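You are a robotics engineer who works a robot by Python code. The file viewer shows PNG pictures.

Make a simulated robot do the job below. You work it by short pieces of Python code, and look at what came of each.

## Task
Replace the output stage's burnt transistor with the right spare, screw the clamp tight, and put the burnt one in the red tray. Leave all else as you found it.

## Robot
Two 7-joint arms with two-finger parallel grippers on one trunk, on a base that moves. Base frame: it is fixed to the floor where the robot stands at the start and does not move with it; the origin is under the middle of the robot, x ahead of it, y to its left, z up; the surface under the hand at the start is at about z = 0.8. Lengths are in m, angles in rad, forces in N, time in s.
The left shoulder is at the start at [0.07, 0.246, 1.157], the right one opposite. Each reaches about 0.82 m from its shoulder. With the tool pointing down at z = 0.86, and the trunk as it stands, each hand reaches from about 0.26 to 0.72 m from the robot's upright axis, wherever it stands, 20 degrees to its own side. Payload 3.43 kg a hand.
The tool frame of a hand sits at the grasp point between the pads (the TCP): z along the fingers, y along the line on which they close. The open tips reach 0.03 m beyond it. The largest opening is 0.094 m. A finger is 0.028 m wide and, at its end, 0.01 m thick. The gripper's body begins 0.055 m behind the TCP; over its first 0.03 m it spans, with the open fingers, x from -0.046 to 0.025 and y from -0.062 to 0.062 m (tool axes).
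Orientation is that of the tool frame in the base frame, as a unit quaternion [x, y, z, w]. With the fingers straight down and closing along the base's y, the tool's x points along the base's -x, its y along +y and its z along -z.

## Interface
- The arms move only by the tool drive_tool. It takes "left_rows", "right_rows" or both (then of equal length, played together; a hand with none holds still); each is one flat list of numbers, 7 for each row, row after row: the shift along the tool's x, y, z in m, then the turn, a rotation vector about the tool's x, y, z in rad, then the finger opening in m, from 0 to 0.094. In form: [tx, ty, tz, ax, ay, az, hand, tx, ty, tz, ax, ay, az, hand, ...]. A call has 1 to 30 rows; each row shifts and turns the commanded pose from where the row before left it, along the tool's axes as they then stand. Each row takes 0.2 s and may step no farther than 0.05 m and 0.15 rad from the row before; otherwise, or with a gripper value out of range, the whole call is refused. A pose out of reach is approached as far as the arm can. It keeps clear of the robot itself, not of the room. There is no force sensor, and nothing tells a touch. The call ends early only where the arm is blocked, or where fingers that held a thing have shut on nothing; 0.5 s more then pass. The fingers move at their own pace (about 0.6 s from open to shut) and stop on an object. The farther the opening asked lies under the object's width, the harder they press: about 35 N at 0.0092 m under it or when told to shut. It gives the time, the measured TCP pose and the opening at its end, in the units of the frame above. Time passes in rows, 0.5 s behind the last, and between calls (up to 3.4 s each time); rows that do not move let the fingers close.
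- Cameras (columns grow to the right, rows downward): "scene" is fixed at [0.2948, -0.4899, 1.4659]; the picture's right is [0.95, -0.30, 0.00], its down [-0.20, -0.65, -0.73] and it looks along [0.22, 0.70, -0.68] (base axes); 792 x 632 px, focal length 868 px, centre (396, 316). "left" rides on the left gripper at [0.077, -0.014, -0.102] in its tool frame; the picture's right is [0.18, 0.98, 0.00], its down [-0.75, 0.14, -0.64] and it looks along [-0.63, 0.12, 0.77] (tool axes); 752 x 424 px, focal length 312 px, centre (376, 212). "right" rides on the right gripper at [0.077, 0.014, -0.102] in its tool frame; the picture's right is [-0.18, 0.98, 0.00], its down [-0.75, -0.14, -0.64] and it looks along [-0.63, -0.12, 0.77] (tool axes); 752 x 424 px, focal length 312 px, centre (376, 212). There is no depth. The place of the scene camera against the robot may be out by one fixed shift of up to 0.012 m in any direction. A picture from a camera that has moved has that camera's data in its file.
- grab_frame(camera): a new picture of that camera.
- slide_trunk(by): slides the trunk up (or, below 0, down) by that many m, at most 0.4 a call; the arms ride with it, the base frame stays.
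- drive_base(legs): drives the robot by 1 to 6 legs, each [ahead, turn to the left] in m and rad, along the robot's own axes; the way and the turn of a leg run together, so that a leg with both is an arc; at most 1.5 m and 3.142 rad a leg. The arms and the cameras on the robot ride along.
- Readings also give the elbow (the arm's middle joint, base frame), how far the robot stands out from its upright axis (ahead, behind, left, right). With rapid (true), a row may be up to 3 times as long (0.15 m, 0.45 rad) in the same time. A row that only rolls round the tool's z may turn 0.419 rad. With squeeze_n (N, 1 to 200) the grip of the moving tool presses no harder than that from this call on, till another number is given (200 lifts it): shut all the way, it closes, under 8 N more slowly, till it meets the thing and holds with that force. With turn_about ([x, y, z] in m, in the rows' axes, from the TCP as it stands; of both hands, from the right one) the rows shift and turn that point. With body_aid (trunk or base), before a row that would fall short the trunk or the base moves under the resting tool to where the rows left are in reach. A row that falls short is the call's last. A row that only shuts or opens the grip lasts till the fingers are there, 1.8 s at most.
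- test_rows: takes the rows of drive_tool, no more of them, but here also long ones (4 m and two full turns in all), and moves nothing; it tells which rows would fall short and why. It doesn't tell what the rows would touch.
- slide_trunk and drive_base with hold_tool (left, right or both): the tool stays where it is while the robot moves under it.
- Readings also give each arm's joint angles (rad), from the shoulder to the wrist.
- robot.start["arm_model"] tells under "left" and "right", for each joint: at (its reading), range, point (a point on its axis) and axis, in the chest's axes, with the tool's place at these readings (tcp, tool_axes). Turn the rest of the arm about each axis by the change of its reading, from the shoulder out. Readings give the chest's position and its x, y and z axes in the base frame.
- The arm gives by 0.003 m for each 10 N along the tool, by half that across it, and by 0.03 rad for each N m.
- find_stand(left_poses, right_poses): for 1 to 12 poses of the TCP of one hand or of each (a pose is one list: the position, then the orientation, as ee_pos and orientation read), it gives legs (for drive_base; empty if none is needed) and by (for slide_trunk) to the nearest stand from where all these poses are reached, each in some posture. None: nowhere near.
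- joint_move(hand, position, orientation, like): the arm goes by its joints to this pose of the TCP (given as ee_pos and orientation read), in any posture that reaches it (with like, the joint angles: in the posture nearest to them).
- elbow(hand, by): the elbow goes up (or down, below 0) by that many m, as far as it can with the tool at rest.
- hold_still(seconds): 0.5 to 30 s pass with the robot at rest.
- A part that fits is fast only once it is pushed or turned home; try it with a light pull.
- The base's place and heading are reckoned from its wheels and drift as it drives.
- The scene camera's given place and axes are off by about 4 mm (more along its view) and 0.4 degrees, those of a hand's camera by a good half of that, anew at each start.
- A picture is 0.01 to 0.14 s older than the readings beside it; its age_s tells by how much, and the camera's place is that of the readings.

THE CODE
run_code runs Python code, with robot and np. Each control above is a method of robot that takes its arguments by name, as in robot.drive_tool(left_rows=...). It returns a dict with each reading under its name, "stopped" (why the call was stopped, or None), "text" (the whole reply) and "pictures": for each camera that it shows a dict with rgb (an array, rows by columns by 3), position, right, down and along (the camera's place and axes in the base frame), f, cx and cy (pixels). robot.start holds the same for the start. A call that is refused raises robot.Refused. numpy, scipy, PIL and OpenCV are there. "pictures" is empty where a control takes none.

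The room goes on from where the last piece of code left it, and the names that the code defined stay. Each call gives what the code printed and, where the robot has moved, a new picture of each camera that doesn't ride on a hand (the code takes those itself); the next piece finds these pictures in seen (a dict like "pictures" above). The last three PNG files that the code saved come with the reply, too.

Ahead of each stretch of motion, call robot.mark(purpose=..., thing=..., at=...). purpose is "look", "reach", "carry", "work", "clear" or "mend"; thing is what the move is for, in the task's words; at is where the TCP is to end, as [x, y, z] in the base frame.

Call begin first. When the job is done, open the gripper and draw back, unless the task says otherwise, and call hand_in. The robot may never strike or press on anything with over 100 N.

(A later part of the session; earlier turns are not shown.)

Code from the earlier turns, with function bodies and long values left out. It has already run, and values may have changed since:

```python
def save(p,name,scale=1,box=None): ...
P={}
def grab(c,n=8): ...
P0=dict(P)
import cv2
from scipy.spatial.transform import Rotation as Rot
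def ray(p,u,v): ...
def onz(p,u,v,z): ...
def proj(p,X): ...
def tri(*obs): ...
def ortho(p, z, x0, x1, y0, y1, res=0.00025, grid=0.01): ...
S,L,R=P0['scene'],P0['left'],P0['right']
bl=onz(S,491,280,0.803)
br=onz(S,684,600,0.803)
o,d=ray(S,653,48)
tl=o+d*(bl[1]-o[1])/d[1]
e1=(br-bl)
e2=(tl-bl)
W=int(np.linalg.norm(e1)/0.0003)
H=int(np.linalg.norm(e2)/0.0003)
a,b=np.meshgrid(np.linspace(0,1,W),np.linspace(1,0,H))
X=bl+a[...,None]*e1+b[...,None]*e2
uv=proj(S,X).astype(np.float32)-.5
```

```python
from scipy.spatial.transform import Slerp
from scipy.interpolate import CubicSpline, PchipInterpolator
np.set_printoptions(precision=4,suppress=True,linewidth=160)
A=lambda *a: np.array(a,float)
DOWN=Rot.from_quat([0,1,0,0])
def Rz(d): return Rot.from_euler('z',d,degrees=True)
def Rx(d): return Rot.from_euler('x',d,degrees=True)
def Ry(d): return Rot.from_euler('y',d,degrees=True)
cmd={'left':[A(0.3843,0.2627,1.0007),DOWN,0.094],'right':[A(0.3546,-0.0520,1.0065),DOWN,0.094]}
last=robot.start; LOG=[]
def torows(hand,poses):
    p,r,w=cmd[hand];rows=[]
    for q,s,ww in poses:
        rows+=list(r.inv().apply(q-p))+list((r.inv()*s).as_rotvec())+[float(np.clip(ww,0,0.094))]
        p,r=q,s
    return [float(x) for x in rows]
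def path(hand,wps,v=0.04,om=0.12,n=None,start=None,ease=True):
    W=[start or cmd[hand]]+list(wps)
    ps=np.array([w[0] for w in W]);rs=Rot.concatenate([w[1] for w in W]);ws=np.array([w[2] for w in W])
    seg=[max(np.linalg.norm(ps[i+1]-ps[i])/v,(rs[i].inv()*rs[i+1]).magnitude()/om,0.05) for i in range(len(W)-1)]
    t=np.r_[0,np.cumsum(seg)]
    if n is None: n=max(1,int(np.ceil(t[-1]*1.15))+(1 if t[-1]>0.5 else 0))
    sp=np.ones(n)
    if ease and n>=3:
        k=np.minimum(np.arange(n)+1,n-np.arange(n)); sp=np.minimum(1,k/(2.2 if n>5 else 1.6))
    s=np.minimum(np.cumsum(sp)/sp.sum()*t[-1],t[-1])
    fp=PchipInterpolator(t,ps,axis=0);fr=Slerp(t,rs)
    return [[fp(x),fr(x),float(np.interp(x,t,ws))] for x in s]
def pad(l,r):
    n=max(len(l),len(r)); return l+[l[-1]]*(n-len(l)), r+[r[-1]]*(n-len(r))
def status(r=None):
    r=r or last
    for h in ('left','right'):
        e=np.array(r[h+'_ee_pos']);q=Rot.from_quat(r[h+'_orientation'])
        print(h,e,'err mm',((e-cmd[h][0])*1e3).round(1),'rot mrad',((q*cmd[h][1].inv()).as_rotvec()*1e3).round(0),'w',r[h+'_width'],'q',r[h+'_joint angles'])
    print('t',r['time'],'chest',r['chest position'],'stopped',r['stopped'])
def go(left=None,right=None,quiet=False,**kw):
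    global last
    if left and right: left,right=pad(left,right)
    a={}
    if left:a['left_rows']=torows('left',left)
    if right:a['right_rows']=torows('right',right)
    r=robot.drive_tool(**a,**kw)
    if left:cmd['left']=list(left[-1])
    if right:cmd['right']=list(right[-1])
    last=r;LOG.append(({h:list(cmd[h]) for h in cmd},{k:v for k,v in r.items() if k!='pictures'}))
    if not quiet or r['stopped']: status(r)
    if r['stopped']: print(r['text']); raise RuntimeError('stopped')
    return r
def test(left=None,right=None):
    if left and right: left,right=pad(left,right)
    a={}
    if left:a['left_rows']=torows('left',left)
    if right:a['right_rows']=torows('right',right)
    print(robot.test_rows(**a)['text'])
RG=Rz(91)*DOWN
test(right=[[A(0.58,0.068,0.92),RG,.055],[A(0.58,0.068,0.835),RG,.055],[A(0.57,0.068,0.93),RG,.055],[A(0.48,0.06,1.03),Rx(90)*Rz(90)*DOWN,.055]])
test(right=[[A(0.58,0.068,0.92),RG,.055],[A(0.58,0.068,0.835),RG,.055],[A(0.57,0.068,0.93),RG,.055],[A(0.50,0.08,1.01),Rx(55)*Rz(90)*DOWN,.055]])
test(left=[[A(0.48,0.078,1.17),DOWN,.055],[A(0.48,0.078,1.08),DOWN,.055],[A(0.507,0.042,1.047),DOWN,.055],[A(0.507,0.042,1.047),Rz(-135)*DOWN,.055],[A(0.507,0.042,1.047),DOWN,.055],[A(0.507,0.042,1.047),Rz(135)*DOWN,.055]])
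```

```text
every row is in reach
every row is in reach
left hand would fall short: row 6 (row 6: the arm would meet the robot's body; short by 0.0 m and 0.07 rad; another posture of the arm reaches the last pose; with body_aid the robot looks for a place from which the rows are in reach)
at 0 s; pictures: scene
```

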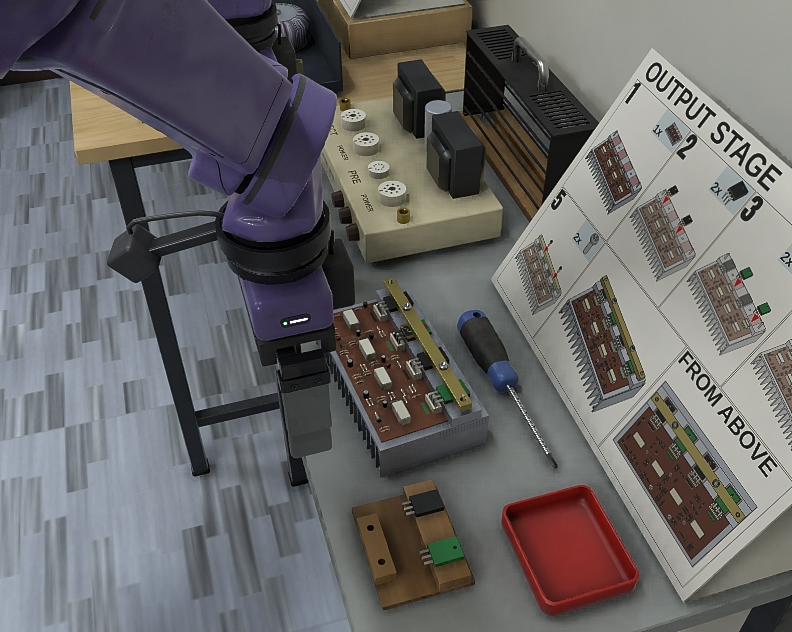

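```python
SH=[]
def shot(c,n=8):
    p=grab(c,n); p['cam']=c; p['t']=last['time']; p['cmd']={h:list(cmd[h]) for h in cmd}
    p['ee']={h:(np.array(last[h+'_ee_pos']),Rot.from_quat(last[h+'_orientation']),last[h+'_width']) for h in cmd}
    p['id']=len(SH);SH.append(p);return p
for c in ('scene','left','right'): shot(c,16)
robot.mark(purpose='reach',thing='screwdriver',at=[0.58,0.068,0.835])
pp=path('right',[[A(0.48,0.02,0.955),Rz(55)*DOWN,0.075],[A(0.575,0.066,0.915),RG,0.058]])
print(len(pp))
k=10
go(right=pp[:k]); a=shot('right',16)
go(right=pp[k:]); b=shot('right',16)
save(a,'a.png',2);save(b,'b.png',2)
```

```text
17
left [0.3842 0.2628 0.9999] err mm [-0.1  0.1 -0.8] rot mrad [ 0.  0. -2.] w 0.0942 q [2.948, -0.014, -0.059, 2.281, 0.243, -0.778, 0.115]
right [0.4772 0.0183 0.9557] err mm [-0.8 -0.6 -0.1] rot mrad [-2.  4.  3.] w 0.0751 q [2.194, 0.01, 0.827, 1.56, -0.471, -1.176, 0.435]
t 2.6 chest [0.001, -0.0007, 1.1558] stopped None
left [0.384  0.2627 1.    ] err mm [-0.3  0.  -0.7] rot mrad [ 0.  0. -2.] w 0.0942 q [2.946, -0.014, -0.059, 2.281, 0.241, -0.775, 0.115]
right [0.5746 0.0652 0.9131] err mm [-0.4 -0.8 -1.9] rot mrad [-3. -0.  2.] w 0.059 q [1.765, -0.208, 0.944, 0.82, -0.522, -1.485, -0.297]
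t 4.7 chest [-0.0002, -0.0008, 1.1574] stopped None
at 5 s; pictures: scene, a.png, b.png
```

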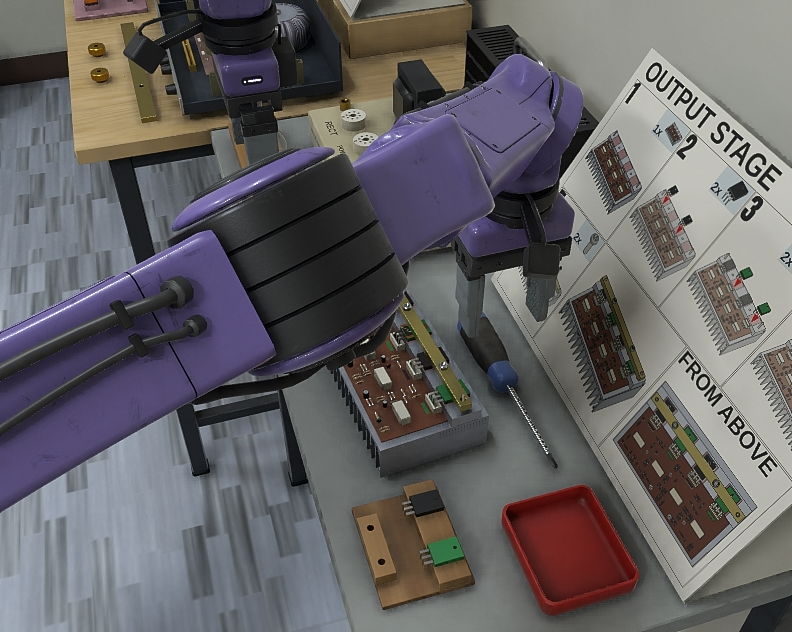

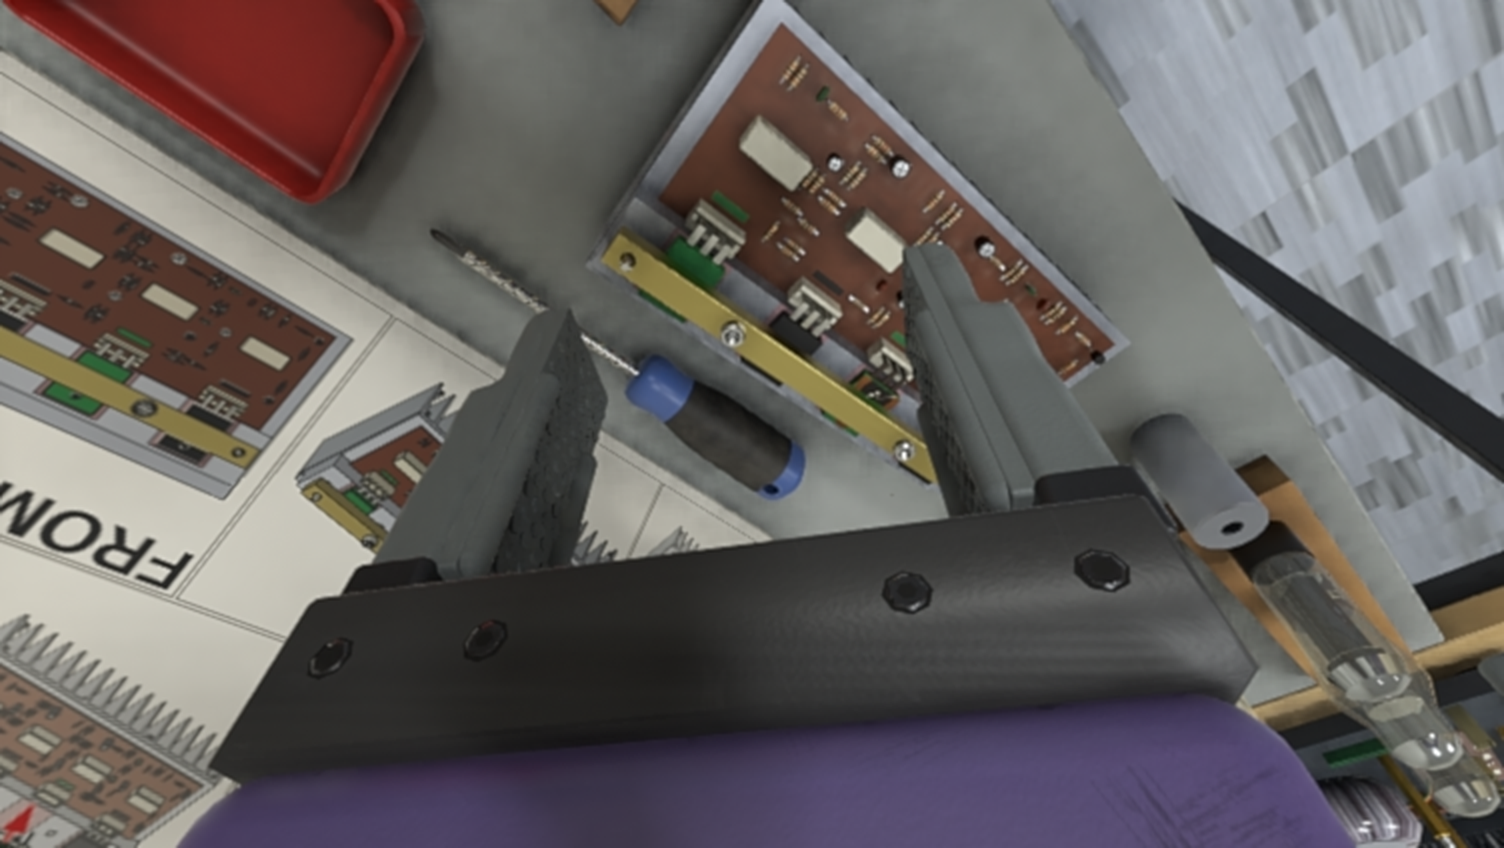

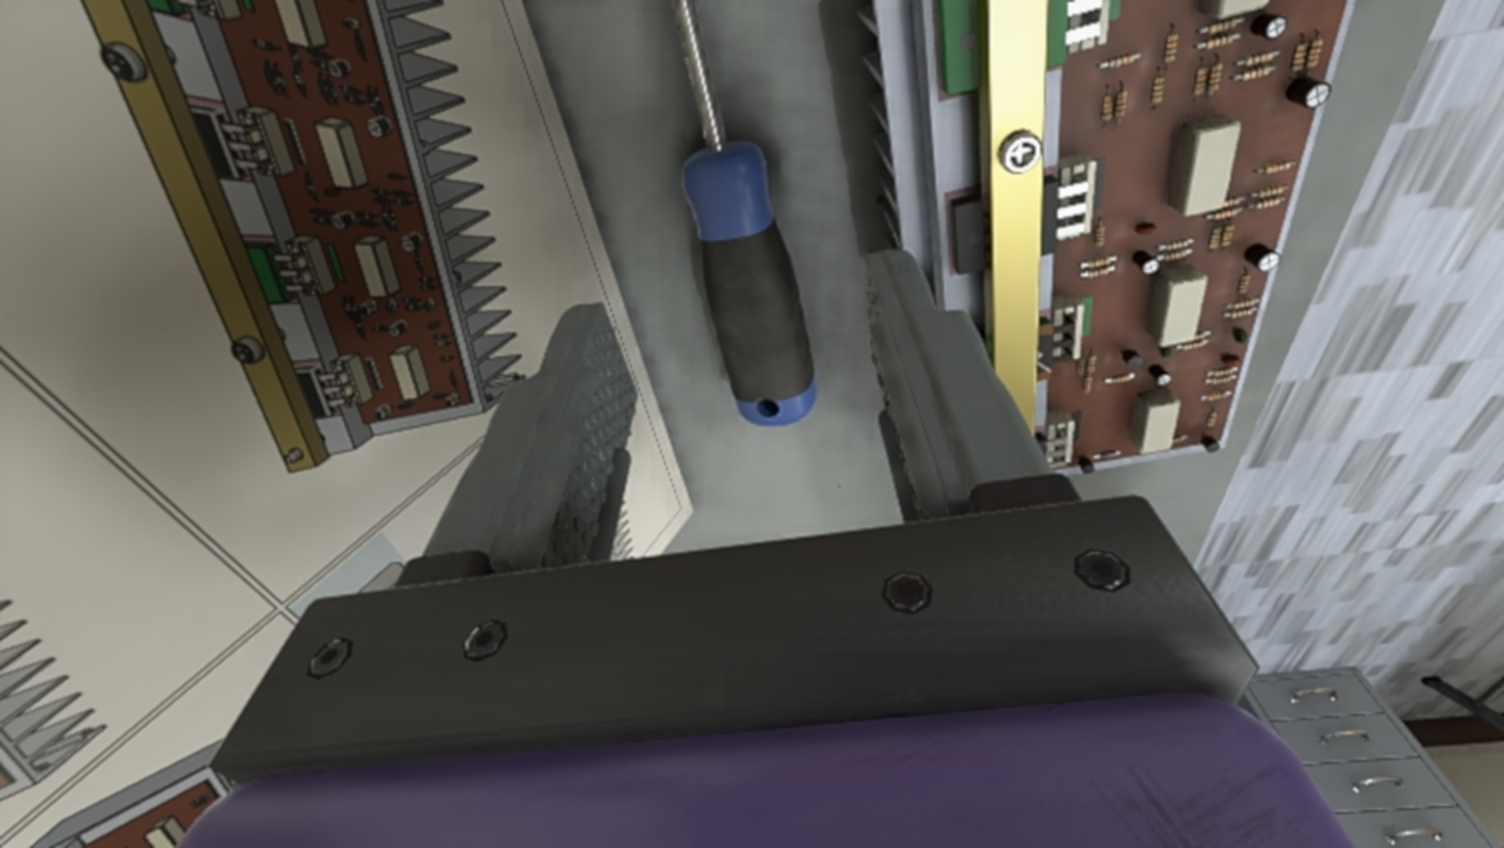

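```python
def tiles(items,name,half=20,sc=8,cols=4,marks=True):
    # items: (pic,u,v,label); continuous pixel coordinates, tile centred on (u,v)
    ts=[]
    for p,u,v,lab in items:
        g=(np.arange(2*half*sc)+.5)/sc-half
        U,V=np.meshgrid(u+g-.5,v+g-.5)
        t=cv2.remap(p['rgb'],U.astype(np.float32),V.astype(np.float32),cv2.INTER_LANCZOS4)
        c=half*sc
        if marks:
            for s in (-1,1):
                cv2.line(t,(c+s*6,c),(c+s*16,c),(255,0,255),1);cv2.line(t,(c,c+s*6),(c,c+s*16),(255,0,255),1)
        cv2.putText(t,str(lab),(3,14),0,.5,(0,255,255),1);cv2.rectangle(t,(0,0),(2*c-1,2*c-1),(0,0,0),1)
        ts.append(t)
    while len(ts)%cols: ts.append(np.zeros_like(ts[0]))
    save(np.vstack([np.hstack(ts[i:i+cols]) for i in range(0,len(ts),cols)]),name)
save(a,'a.png',5,(280,0,580,260));save(b,'b.png',5,(420,0,700,260))
o1=ortho(a,0.868,0.495,0.52,0.03,0.055,0.00005,0.005);o2=ortho(b,0.868,0.495,0.52,0.03,0.055,0.00005,0.005);o3=ortho(a,0.868,0.487,0.512,0.115,0.14,0.00005,0.005)
save(np.hstack([o[:500,:500] for o in (o1,o2,o3)]),'c.png')
```

```text
at 5 s; pictures: a.png, b.png, c.png
```

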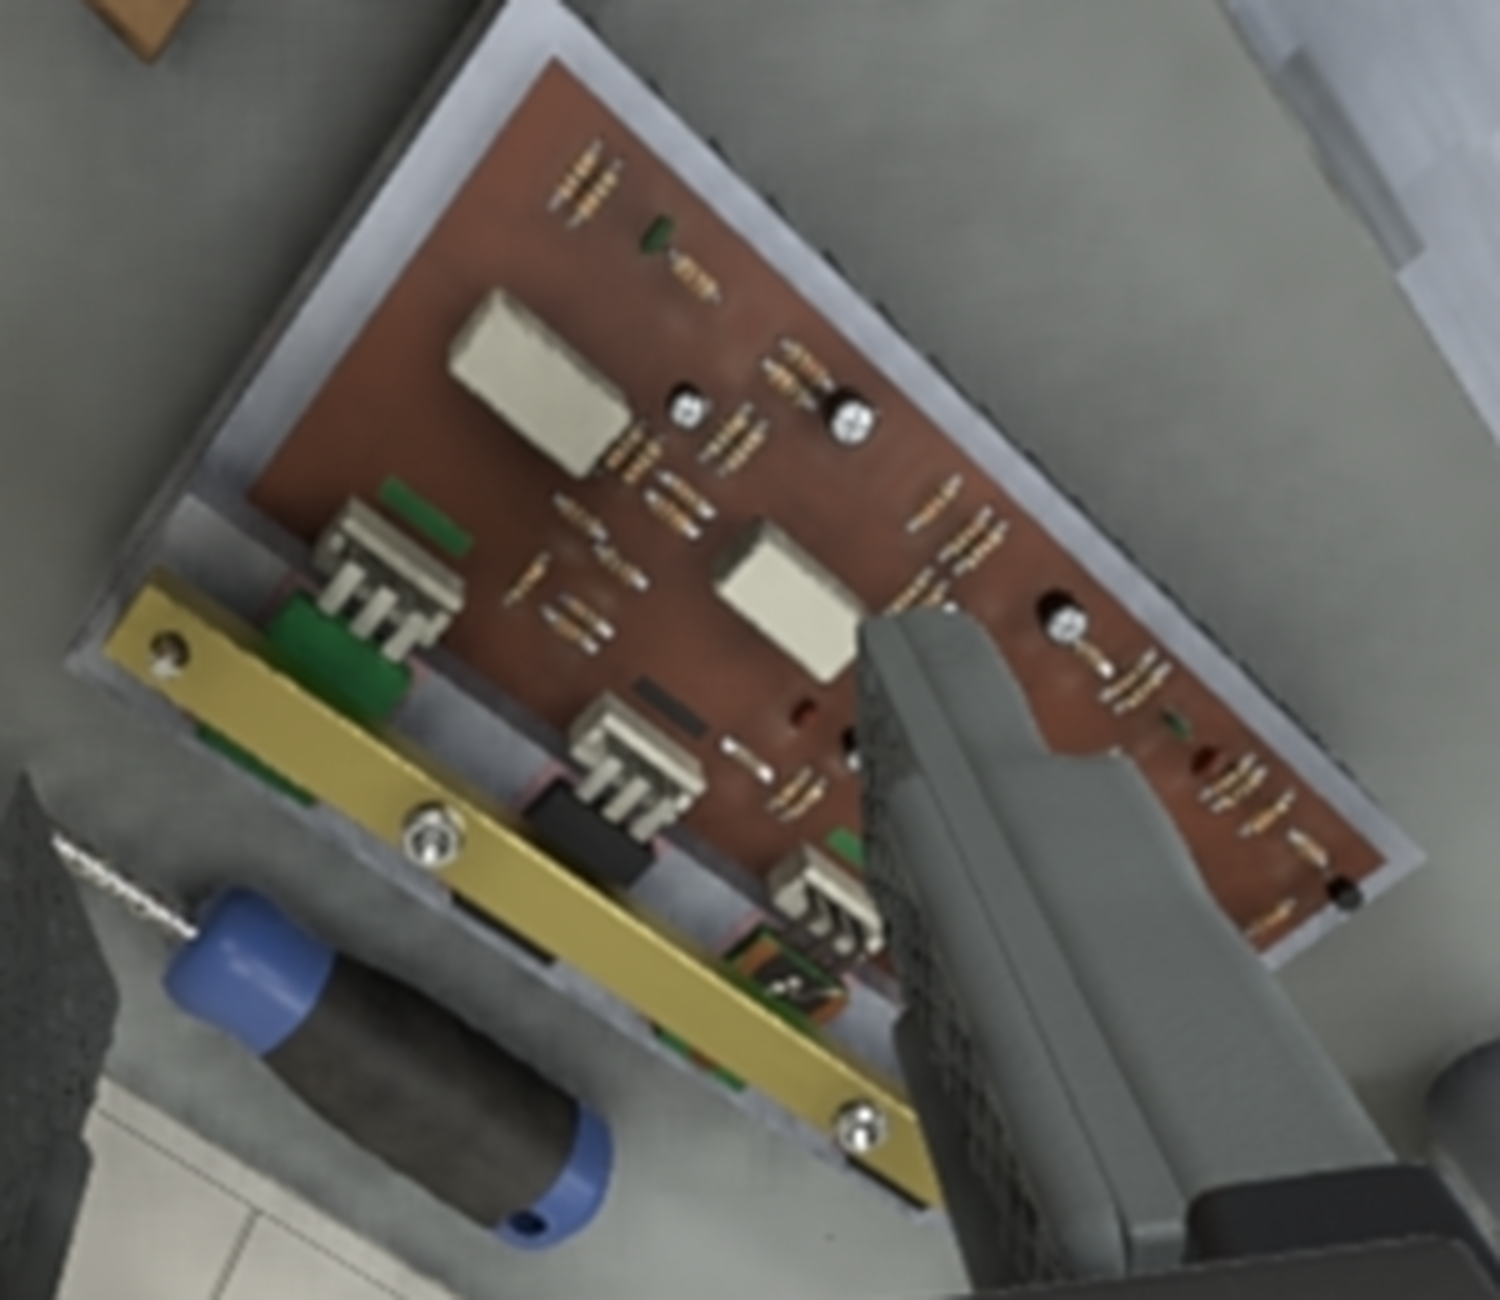

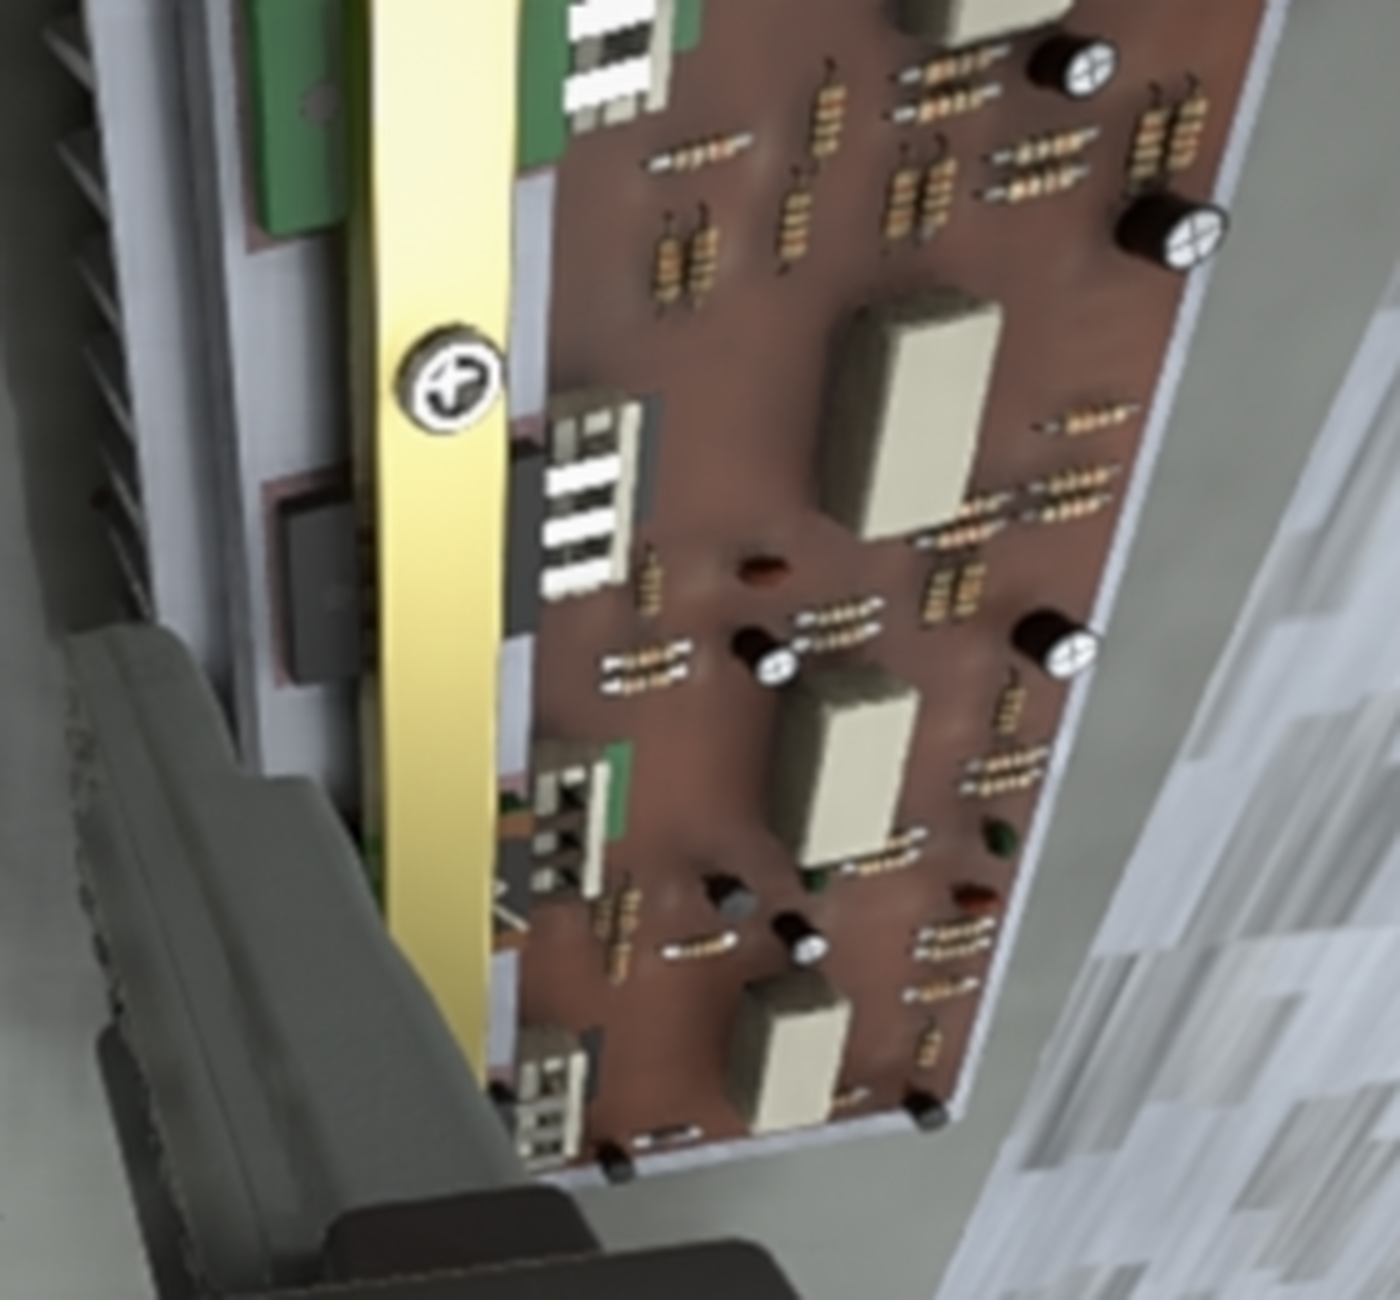

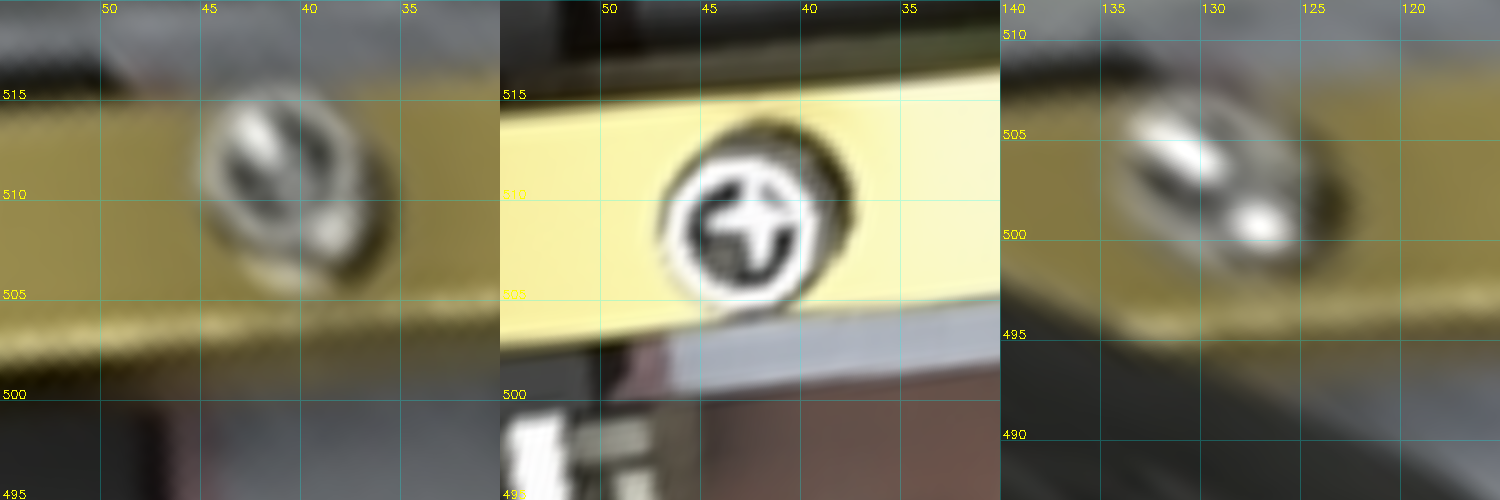

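```python
from scipy.optimize import least_squares
OBS={}
def add(i,org,sc,**k):
    for n,(u,v) in k.items(): OBS[(i,n)]=(org[0]+u/sc,org[1]+v/sc)
add(0,(320,260),6,capA=(274,795),capB=(180,603),capC=(390,852),capD=(380,578),capE=(229,427),screwR=(743,628),screwL=(521,272),pcbNR=(372,1097),hsNR=(362,1145),hsFR=(1013,937),gm4=(633,890),gm2=(420,517),bm3=(517,687),bm1=(321,342),barRN=(838,882),barRF=(912,860),hh=(940,327),jn=(1127,755),tip=(1420,1250))
add(0,(335,465),7,hole1=(248,440),hole2=(326,678),gh=(839,577))
add(1,(0,30),5,capA=(470,292),capB=(760,320),capC=(400,357),capD=(785,502),capE=(1030,467),screwR=(533,738),pcbNR=(118,207),hsNR=(68,170),hsNL=(1305,285),pcbNL=(1260,315),gm4=(420,522),bm3=(688,547),gm2=(927,565),tip=(366,799))
add(1,(0,0),2,stand=(769.5,278))
add(2,(380,60),5,capB=(821,378),capE=(1021,432),screwL=(1018,713),pcbNR=(262,461),hsNR=(218,445),hsNL=(1325,172),pcbNL=(1283,209),gm4=(400,655),bm1=(1101,497),barRN=(302,828),barRF=(310,866),tip=(103,915),jn=(493,871))
add(2,(0,0),2,hole1=(713.5,250),hole2=(646,261.5),gh=(662.5,370))
add(3,(280,0),5,capA=(852,423),capB=(1066,625),capC=(687,410),screwR=(432,840),screwL=(862,1128),pcbNR=(555,56),pcbNL=(1387,860),hsNL=(1428,857),hsFR=(66,662),gm4=(426,517),bm3=(670,708),barRN=(148,585),barRF=(103,648),hh=(528,1222),jn=(197,936))
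add(3,(0,0),2,tip=(430,232),stand=(1233,527))
add(4,(420,0),5,capA=(1194,238),capB=(1071,655),capC=(1089,69),capD=(776,666),capE=(809,947),screwR=(457,386),hsNL=(962,1117))
add(4,(0,0),2,hh=(768,407),jn=(717,150))
def camR(p): return Rot.from_matrix(np.array([p['right'],p['down'],p['along']]).T)
MOUNT={}
for h in ('left','right'):
    for p in SH:
        if p['cam']==h:
            e,q,_=p['ee'][h]; print(h,q.inv().apply(p['position']-e),(q.inv()*camR(p)).as_matrix().T.ravel())
```

```text
left [ 0.0761 -0.0132 -0.1025] [ 0.184   0.9829 -0.001  -0.7538  0.1404 -0.6419 -0.6308  0.1188  0.7668]
right [ 0.0767  0.0139 -0.1014] [-0.1825  0.9832  0.0002 -0.7545 -0.1399 -0.6413 -0.6305 -0.1172  0.7673]
right [ 0.0764  0.0138 -0.102 ] [-0.1835  0.983   0.001  -0.7539 -0.1401 -0.6419 -0.6309 -0.1185  0.7668]
right [ 0.0753  0.0148 -0.1019] [-0.185   0.9827  0.0004 -0.7533 -0.1416 -0.6422 -0.6311 -0.1191  0.7665]
at 5 s; pictures: none, as the robot has not moved
```

```python
def mk(s):
    az=np.radians(10.55)*s; el=np.radians(39.92)
    r=A(-np.sin(az),np.cos(az),0);al=A(-np.sin(el)*np.cos(az),-np.sin(el)*np.sin(az),np.cos(el));d=np.cross(al,r)
    return A(0.0767,0.014*s,-0.102),Rot.from_matrix(np.array([r,d,al]).T)
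MOUNT={'right':mk(1),'left':mk(-1)}
def tcp_from_cam(p):
    t,r=MOUNT[p['cam']];q=camR(p)*r.inv();return p['position']-q.apply(t),q
for p in SH[1:]:
    e,q=tcp_from_cam(p);c=p['cmd'][p['cam']];m=p['ee'][p['cam']]
    print(p['cam'],'cam-cmd',((e-c[0])*1e3).round(1),((q*c[1].inv()).as_rotvec()*1e3).round(1),'ee-cmd',((m[0]-c[0])*1e3).round(1),((m[1]*c[1].inv()).as_rotvec()*1e3).round(1))
CAL={c:np.zeros(6) for c in ('scene','left','right')};DP={};LM={}
def cal(p,use_dp=True,C=None,D=None):
    C=C or CAL;D=DP if D is None else D
    c=C[p['cam']];R0=camR(p);pos=p['position']+R0.apply(c[:3]);R1=R0*Rot.from_rotvec(c[3:])
    if use_dp and p['id'] in D:
        d=D[p['id']];pos=pos+d[:3];R1=Rot.from_rotvec(d[3:])*R1
    M=R1.as_matrix();q=dict(p);q.update(position=pos,right=M[:,0],down=M[:,1],along=M[:,2]);return q
EXTRA=[]
def BA(sp=0.0005,sr=0.0012,verbose=True):
    global CAL,DP,LM
    cnt={}
    for (i,n) in OBS: cnt[n]=cnt.get(n,0)+1
    names=[n for n in cnt if cnt[n]>=2];ids=sorted({i for i,n in OBS});hid=[i for i in ids if SH[i]['cam']!='scene']
    cams=['scene','left','right']
    x0=np.r_[np.concatenate([CAL[c] for c in cams]),np.concatenate([DP.get(i,np.zeros(6)) for i in hid]),np.concatenate([tri(*[(cal(SH[i]),*OBS[(i,m)]) for (i,m) in OBS if m==n])[0] for n in names])]
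    def un(x):
        C={c:x[6*k:6*k+6] for k,c in enumerate(cams)};D={i:x[18+6*k:24+6*k] for k,i in enumerate(hid)}
        X=x[18+6*len(hid):].reshape(-1,3);return C,D,dict(zip(names,X))
    by={i:[n for n in names if (i,n) in OBS] for i in ids}
    def f(x,rep=False):
        C,D,X=un(x);r=[]
        for i in ids:
            if not by[i]: continue
            e=proj(cal(SH[i],True,C,D),np.array([X[n] for n in by[i]]))-np.array([OBS[(i,n)] for n in by[i]])
            r.append(e.ravel()/0.35)
            if rep: print(i,SH[i]['cam'],'rms %.2f'%np.sqrt((e**2).mean()),[(n,v.round(1)) for n,v in zip(by[i],e) if np.abs(v).max()>0.9],(D[i]*1e3).round(1) if i in D else '')
        r+= [C['scene'][:3]/0.007,C['scene'][3:]/0.006]
        for c in cams[1:]: r+=[C[c][:3]/0.002,C[c][3:]/0.004]
        for i in hid: r+=[D[i][:3]/sp,D[i][3:]/sr]
        for g in EXTRA: r.append(np.atleast_1d(g(C,D,X)))
        return np.concatenate(r)
    s=least_squares(f,x0,x_scale=1e-3,loss='soft_l1',f_scale=2)
    CAL,DP,LM=un(s.x)
    if verbose:
        f(s.x,True)
        sd=np.sqrt(np.diag(np.linalg.inv(s.jac.T@s.jac)));_,_,SD=un(sd)
        for k,c in enumerate(cams): print(c,(CAL[c]*1e3).round(1),'+-',(sd[6*k:6*k+6]*1e3).round(1))
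        return SD
SD=BA()
for n in LM: print(n,LM[n],(SD[n]*1e3).round(1))
save(SH[2],'a.png',4,(130,100,400,350));save(SH[2],'b.png',4,(400,100,670,350));save(SH[1],'c.png',3,(100,100,640,350))
```

```text
left cam-cmd [ 0.3  1.  -0.1] [ 1.  -0.1 -1.1] ee-cmd [-0.3  0.  -0.6] [ 0.  0. -2.]
right cam-cmd [ 0.2  0.6 -0.7] [-0.1  0.6  0.6] ee-cmd [ 0.3  0.7 -0.1] [0. 0. 0.]
right cam-cmd [-0.4 -0.6 -0.1] [-2.4  2.7  2.8] ee-cmd [-0.8 -0.6 -0.1] [-1.8  3.6  3.1]
right cam-cmd [-1.   0.6 -2. ] [-2.2 -0.5  0.4] ee-cmd [-0.4 -0.8 -1.9] [-2.8 -0.   2.3]
0 scene rms 0.22 [] 
1 left rms 0.20 [] [ 0.  -0.   0.   0.1 -0.3  0.2]
2 right rms 0.23 [] [ 0.1 -0.2  0.3 -0.1 -0.1 -0.3]
3 right rms 0.23 [] [-0.4  0.5 -0.2  0.4  0.9 -0.5]
4 right rms 0.17 [] [ 0.3 -0.3 -0.1 -0.  -0.7  0.6]
scene [-1.3 -4.2 12.2 -8.9  1.7 -4.4] +- [2.8 2.9 4.3 3.3 3.2 2.9]
left [-0.6  0.3 -0.4 -4.   1.8 -1.7] +- [1.2 1.3 1.4 3.3 2.9 2.7]
right [ 1.8 -1.  -0.5  1.4  0.5  2.8] +- [1.2 1.3 1.3 2.1 2.4 2.5]
capA [0.4327 0.0454 0.8507] [0.7 0.7 2. ]
capB [0.4291 0.0892 0.8505] [0.6 0.6 2. ]
capC [0.4466 0.0294 0.8495] [0.7 0.8 2. ]
capD [0.4615 0.0851 0.8506] [0.7 0.7 2.1]
capE [0.4476 0.1274 0.8497] [0.7 0.6 2.1]
screwR [0.5072 0.041  0.8694] [0.9 0.8 2. ]
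screwL [0.4995 0.129  0.8688] [0.9 0.9 2.2]
pcbNR [ 0.4317 -0.0099  0.843 ] [0.7 0.9 2.1]
hsNR [ 0.4283 -0.017   0.8409] [0.8 1.  2.1]
hsFR [ 0.5356 -0.0078  0.8407] [1.1 1.  2.3]
gm4 [0.4816 0.0155 0.8441] [0.8 0.9 2.1]
gm2 [0.4739 0.1031 0.8439] [0.8 0.7 2.1]
bm3 [0.4777 0.0614 0.8442] [0.8 0.7 2.1]
bm1 [0.4706 0.1508 0.8417] [1.  1.1 2.4]
barRN [ 0.5053 -0.0096  0.8669] [1.  1.  2.2]
barRF [ 0.5169 -0.0086  0.8664] [1.  1.  2.1]
hh [0.5774 0.1305 0.8335] [1.2 1.1 2.4]
jn [0.5796 0.0442 0.8138] [1.3 0.9 2.4]
tip [ 0.5856 -0.0588  0.807 ] [1.4 1.3 2.4]
hole1 [ 0.4015 -0.0775  0.8198] [0.8 1.3 2.3]
hole2 [ 0.4012 -0.1115  0.8199] [0.9 1.4 2.4]
gh [ 0.4622 -0.1197  0.8253] [1.  1.5 2.4]
hsNL [0.4111 0.1723 0.8406] [0.6 0.7 2.1]
pcbNL [0.416  0.1658 0.843 ] [0.7 0.7 2.1]
stand [0.4252 0.2788 0.8665] [0.8 1.2 2.1]
at 5 s; pictures: a.png, b.png, c.png
```

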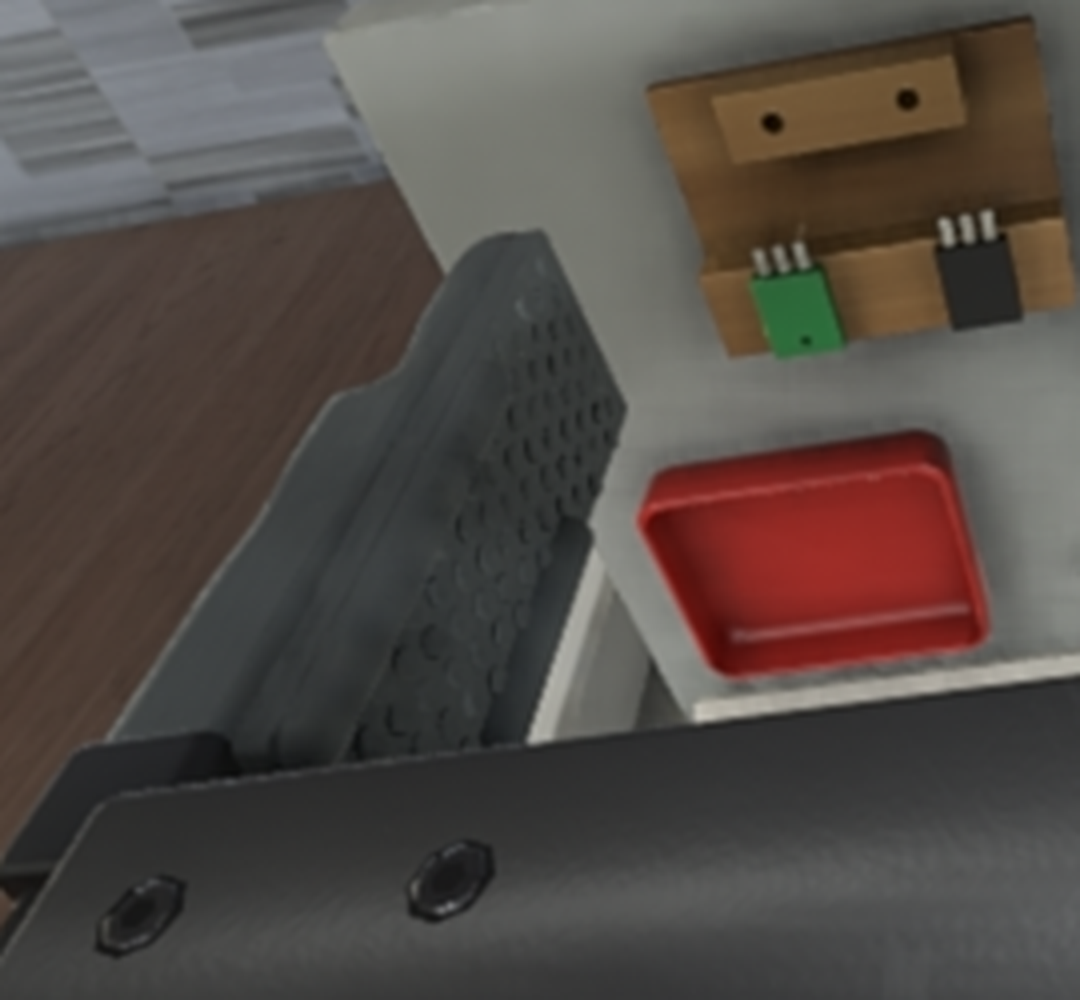

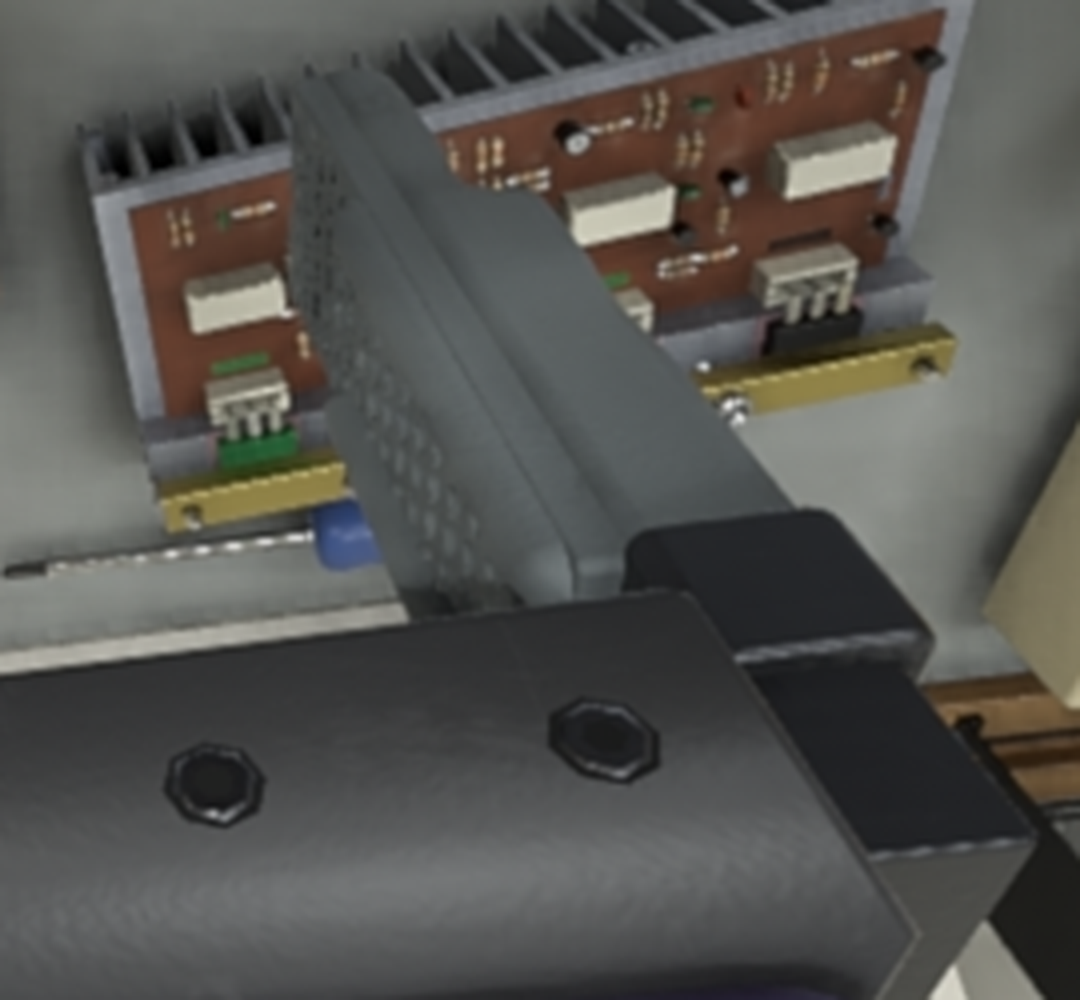

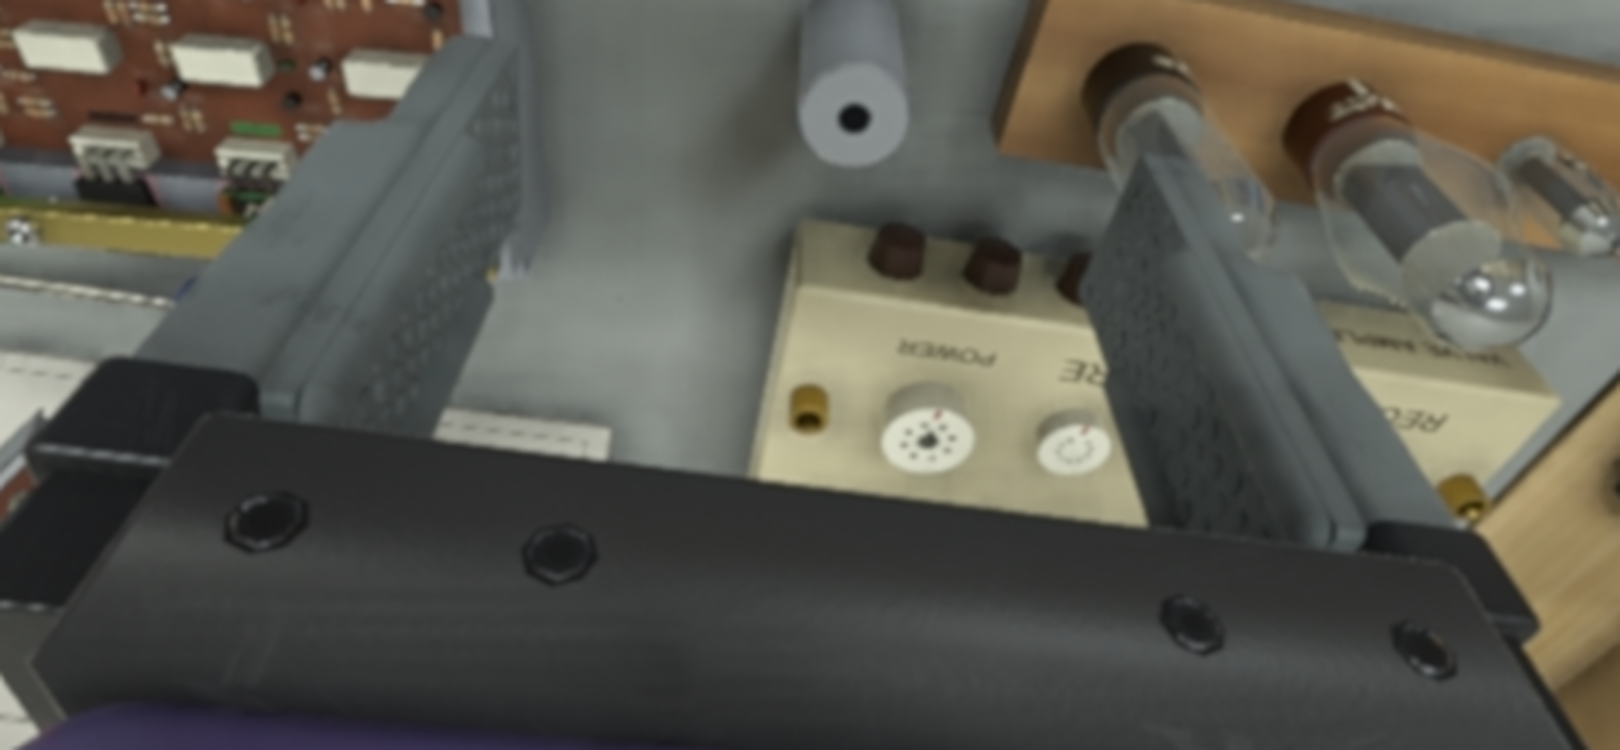

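```python
G={'right':{'bo-':(130+141/4,100+915/4),'bi-':(130+451/4,100+880/4),'bi+':(400+215/4,100+784/4),'bo+':(400+604/4,100+740/4),'f-+':(130+543/4,100+231/4),'f--':(130+628/4,100+408/4),'f++':(400+293/4,100+80/4),'f+-':(400+290/4,100+266/4)},
   'left':{'bo-':(100+266/3,100+521/3),'bi-':(100+560/3,100+553/3),'bi+':(100+1192/3,100+624/3),'bo+':(100+1424/3,100+649/3),'f-+':(100+518/3,100+40/3),'f++':(100+1141/3,100+153/3),'f+-':(100+1080/3,100+285/3)}}
def toolcam(h,C=None,rgb=None):
    c=(C or CAL)[h];t,r=MOUNT[h];M=(r*Rot.from_rotvec(c[3:])).as_matrix()
    return dict(position=t+r.apply(c[:3]),right=M[:,0],down=M[:,1],along=M[:,2],f=312.2,cx=376.,cy=212.,rgb=rgb)
GP=A(0.025,-0.06,0.02,0.037,0.013,0.03,0.047,0.0)
def gpts(g):
    xb,zb,y1,y2,xt,zt,yt,x0=g
    d={'bo-':(xb,-y2,zb),'bo+':(xb,y2,zb),'bi-':(xb,-y1,zb),'bi+':(xb,y1,zb)}
    for a_,s in (('+',1),('-',-1)):
        for b_,t in (('+',1),('-',-1)): d['f'+a_+b_]=(x0+t*xt,s*yt,zt)
    return d
def gres(C,g,rep=False):
    d=gpts(g);r=[]
    for h in G:
        tc=toolcam(h,C)
        for n,uv in G[h].items():
            e=proj(tc,A(*d[n]))-uv; r+=list(e/(0.4 if n[0]=='b' else 0.9))
            if rep: print(h,n,e.round(1),end='; ')
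    r+=[(g[0]-0.025)/0.001,(g[5]-0.03)/0.0007,(g[6]-0.0471)/0.0004,g[7]/0.0002]
    return np.array(r)
def BA(sp=0.0005,sr=0.0012,verbose=True,show=0):
    global CAL,DP,LM,GP
    cnt={}
    for (i,n) in OBS: cnt[n]=cnt.get(n,0)+1
    names=[n for n in cnt if cnt[n]>=2];ids=sorted({i for i,n in OBS});hid=[i for i in ids if SH[i]['cam']!='scene']
    cams=['scene','left','right']
    x0=np.r_[np.concatenate([CAL[c] for c in cams]),np.concatenate([DP.get(i,np.zeros(6)) for i in hid]),np.concatenate([tri(*[(cal(SH[i]),*OBS[(i,m)]) for (i,m) in OBS if m==n])[0] for n in names]),GP]
    def un(x):
        C={c:x[6*k:6*k+6] for k,c in enumerate(cams)};D={i:x[18+6*k:24+6*k] for k,i in enumerate(hid)}
        X=x[18+6*len(hid):-8].reshape(-1,3);return C,D,dict(zip(names,X)),x[-8:]
    by={i:[n for n in names if (i,n) in OBS] for i in ids}
    def f(x,rep=False):
        C,D,X,g=un(x);r=[]
        for i in ids:
            if not by[i]: continue
            e=proj(cal(SH[i],True,C,D),np.array([X[n] for n in by[i]]))-np.array([OBS[(i,n)] for n in by[i]])
            r.append(e.ravel()/0.35)
            if rep and i>=show: print(i,SH[i]['cam'],'rms %.2f'%np.sqrt((e**2).mean()),[(n,v.round(1)) for n,v in zip(by[i],e) if np.abs(v).max()>0.9],(D[i]*1e3).round(1) if i in D else '')
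        r+= [C['scene'][:3]/0.007,C['scene'][3:]/0.006,gres(C,g)]
        for c in cams[1:]: r+=[C[c][:3]/0.002,C[c][3:]/0.004]
        for i in hid: r+=[D[i][:3]/sp,D[i][3:]/sr]
        for ex in EXTRA: r.append(np.atleast_1d(ex(C,D,X)))
        return np.concatenate(r)
    s=least_squares(f,x0,x_scale=1e-3,loss='soft_l1',f_scale=2,max_nfev=25)
    CAL,DP,LM,GP=un(s.x)
    if verbose:
        f(s.x,True)
        sd=np.sqrt(np.diag(np.linalg.inv(s.jac.T@s.jac)));SD=un(sd)[2]
        for k,c in enumerate(cams): print(c,(CAL[c]*1e3).round(1),'+-',(sd[6*k:6*k+6]*1e3).round(1))
        return SD
def level(C,D,X):
    z=lambda n:X[n][2]
    return A(z('hsNR')-z('hsNL'),z('hsNR')-z('hsFR'),z('pcbNR')-z('pcbNL'),z('hole1')-z('hole2'),z('screwR')-z('screwL'))/0.0002
EXTRA=[level]
SD=BA();print(GP);gres(CAL,GP,True);print()
for n in ('screwR','screwL','hsNR','barRN','barRF','hh','jn','tip','hole1','gh'): print(n,LM[n],(SD[n]*1e3).round(1))
save(np.vstack([ortho(cal(SH[i]),0.817,0.55,0.61,0.0,0.17,0.00015,0.01) for i in (4,3,0)]),'a.png')
```

```text
0 scene rms 0.22 [] 
1 left rms 0.20 [] [-0.  -0.2 -0.1  0.2 -0.  -0.2]
2 right rms 0.23 [] [-0.2 -0.   0.2 -0.   0.3  0.1]
3 right rms 0.23 [] [-0.3  0.5 -0.1  0.3  0.6 -0.4]
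4 right rms 0.19 [] [ 0.5 -0.3 -0.1  0.2 -0.9  0.6]
scene [-1.7 -3.3 14.9 -8.1  1.9 -2.6] +- [2.4 2.5 2.4 3.  2.9 2.1]
left [ 0.   0.5  0.7 -3.3  1.4 -0.7] +- [0.2 0.6 1.  2.3 1.6 1.1]
right [ 2.2 -1.4  0.9  2.1  1.1  5.4] +- [0.3 0.5 1.  1.9 1.6 1. ]
[ 0.0243 -0.0649  0.0216  0.0394  0.0133  0.0297  0.0479  0.0001]
right bo- [ 0. -0.]; right bi- [ 0.1 -0. ]; right bi+ [-0.1  0. ]; right bo+ [0.1 0. ]; right f-+ [ 0.4 -1. ]; right f-- [-0.2 -1.5]; right f++ [-0.2  0.2]; right f+- [0.1 4.6]; left bo- [ 0.1 -0.1]; left bi- [-0.2  0.1]; left bi+ [ 0.  -0.1]; left bo+ [0.1 0.1]; left f-+ [-0.2  1.1]; left f++ [-0.4 -0.5]; left f+- [-0.  -0.2]; 
screwR [0.507  0.0416 0.8685] [0.5 0.4 1. ]
screwL [0.4993 0.1291 0.8685] [0.6 0.5 1.1]
hsNR [ 0.4282 -0.0162  0.8401] [0.5 0.5 1.1]
barRN [ 0.5051 -0.0089  0.8661] [0.7 0.5 1.3]
barRF [ 0.5167 -0.008   0.8655] [0.6 0.5 1.2]
hh [0.5772 0.1308 0.8327] [0.6 0.9 1.4]
jn [0.5791 0.0447 0.8131] [0.6 0.6 1.4]
tip [ 0.5851 -0.0581  0.8061] [0.7 0.6 1.2]
hole1 [ 0.4013 -0.0764  0.8191] [0.6 0.6 1.2]
gh [ 0.4619 -0.1186  0.8244] [0.7 0.7 1.3]
at 5 s; pictures: a.png
```

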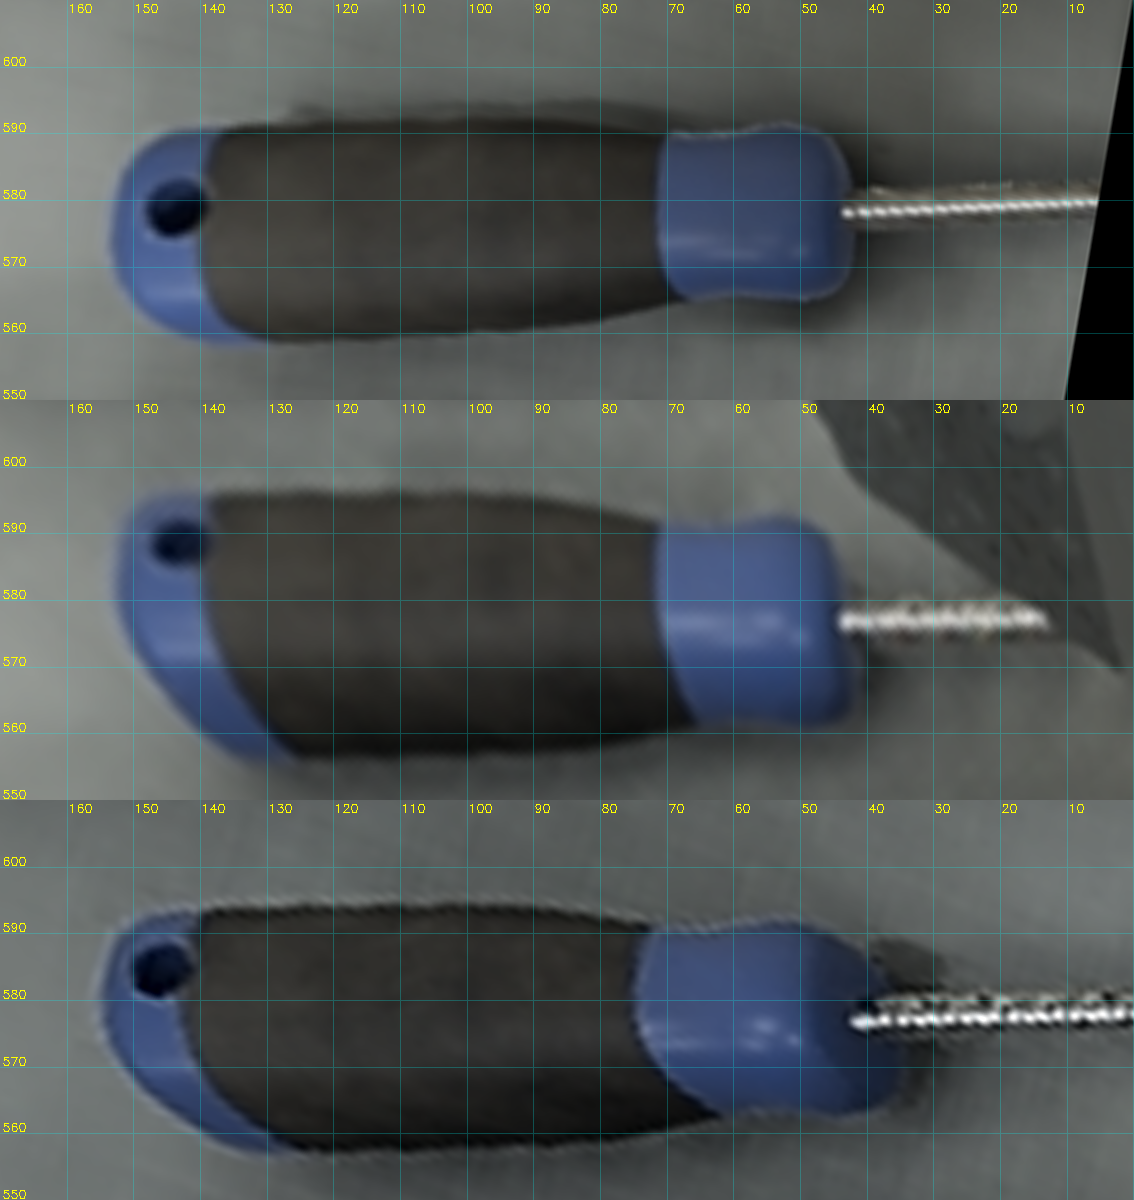

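```python
del G['right']['f+-']
RG=Rz(92.8)*DOWN;PG=A(0.5782,0.064,0.8365)
go(right=path('right',[[PG,RG,0.046]],v=0.025))
c=shot('right',16)
go(right=[[PG,RG,0.0]])
d=shot('right',16)
save(c,'a.png',2);save(d,'b.png',2)
```

```text
left [0.3842 0.2628 0.9999] err mm [-0.1  0.1 -0.8] rot mrad [ 0.  0. -2.] w 0.0942 q [2.946, -0.014, -0.059, 2.281, 0.241, -0.775, 0.115]
right [0.5796 0.0645 0.8357] err mm [ 1.4  0.5 -0.8] rot mrad [ 3. -3.  2.] w 0.0449 q [1.581, -0.272, 0.867, 0.663, -0.585, -1.377, -0.424]
t 6.4 chest [0.0, -0.0006, 1.1574] stopped None
left [0.3843 0.2628 0.9998] err mm [ 0.   0.1 -0.9] rot mrad [ 0.  0. -2.] w 0.0942 q [2.946, -0.014, -0.059, 2.281, 0.241, -0.775, 0.115]
right [0.5795 0.0648 0.8361] err mm [ 1.3  0.8 -0.4] rot mrad [3. 0. 2.] w 0.0282 q [1.581, -0.272, 0.869, 0.661, -0.583, -1.381, -0.424]
t 7.0 chest [0.0002, -0.0006, 1.1574] stopped None
at 7 s; pictures: scene, a.png, b.png
```

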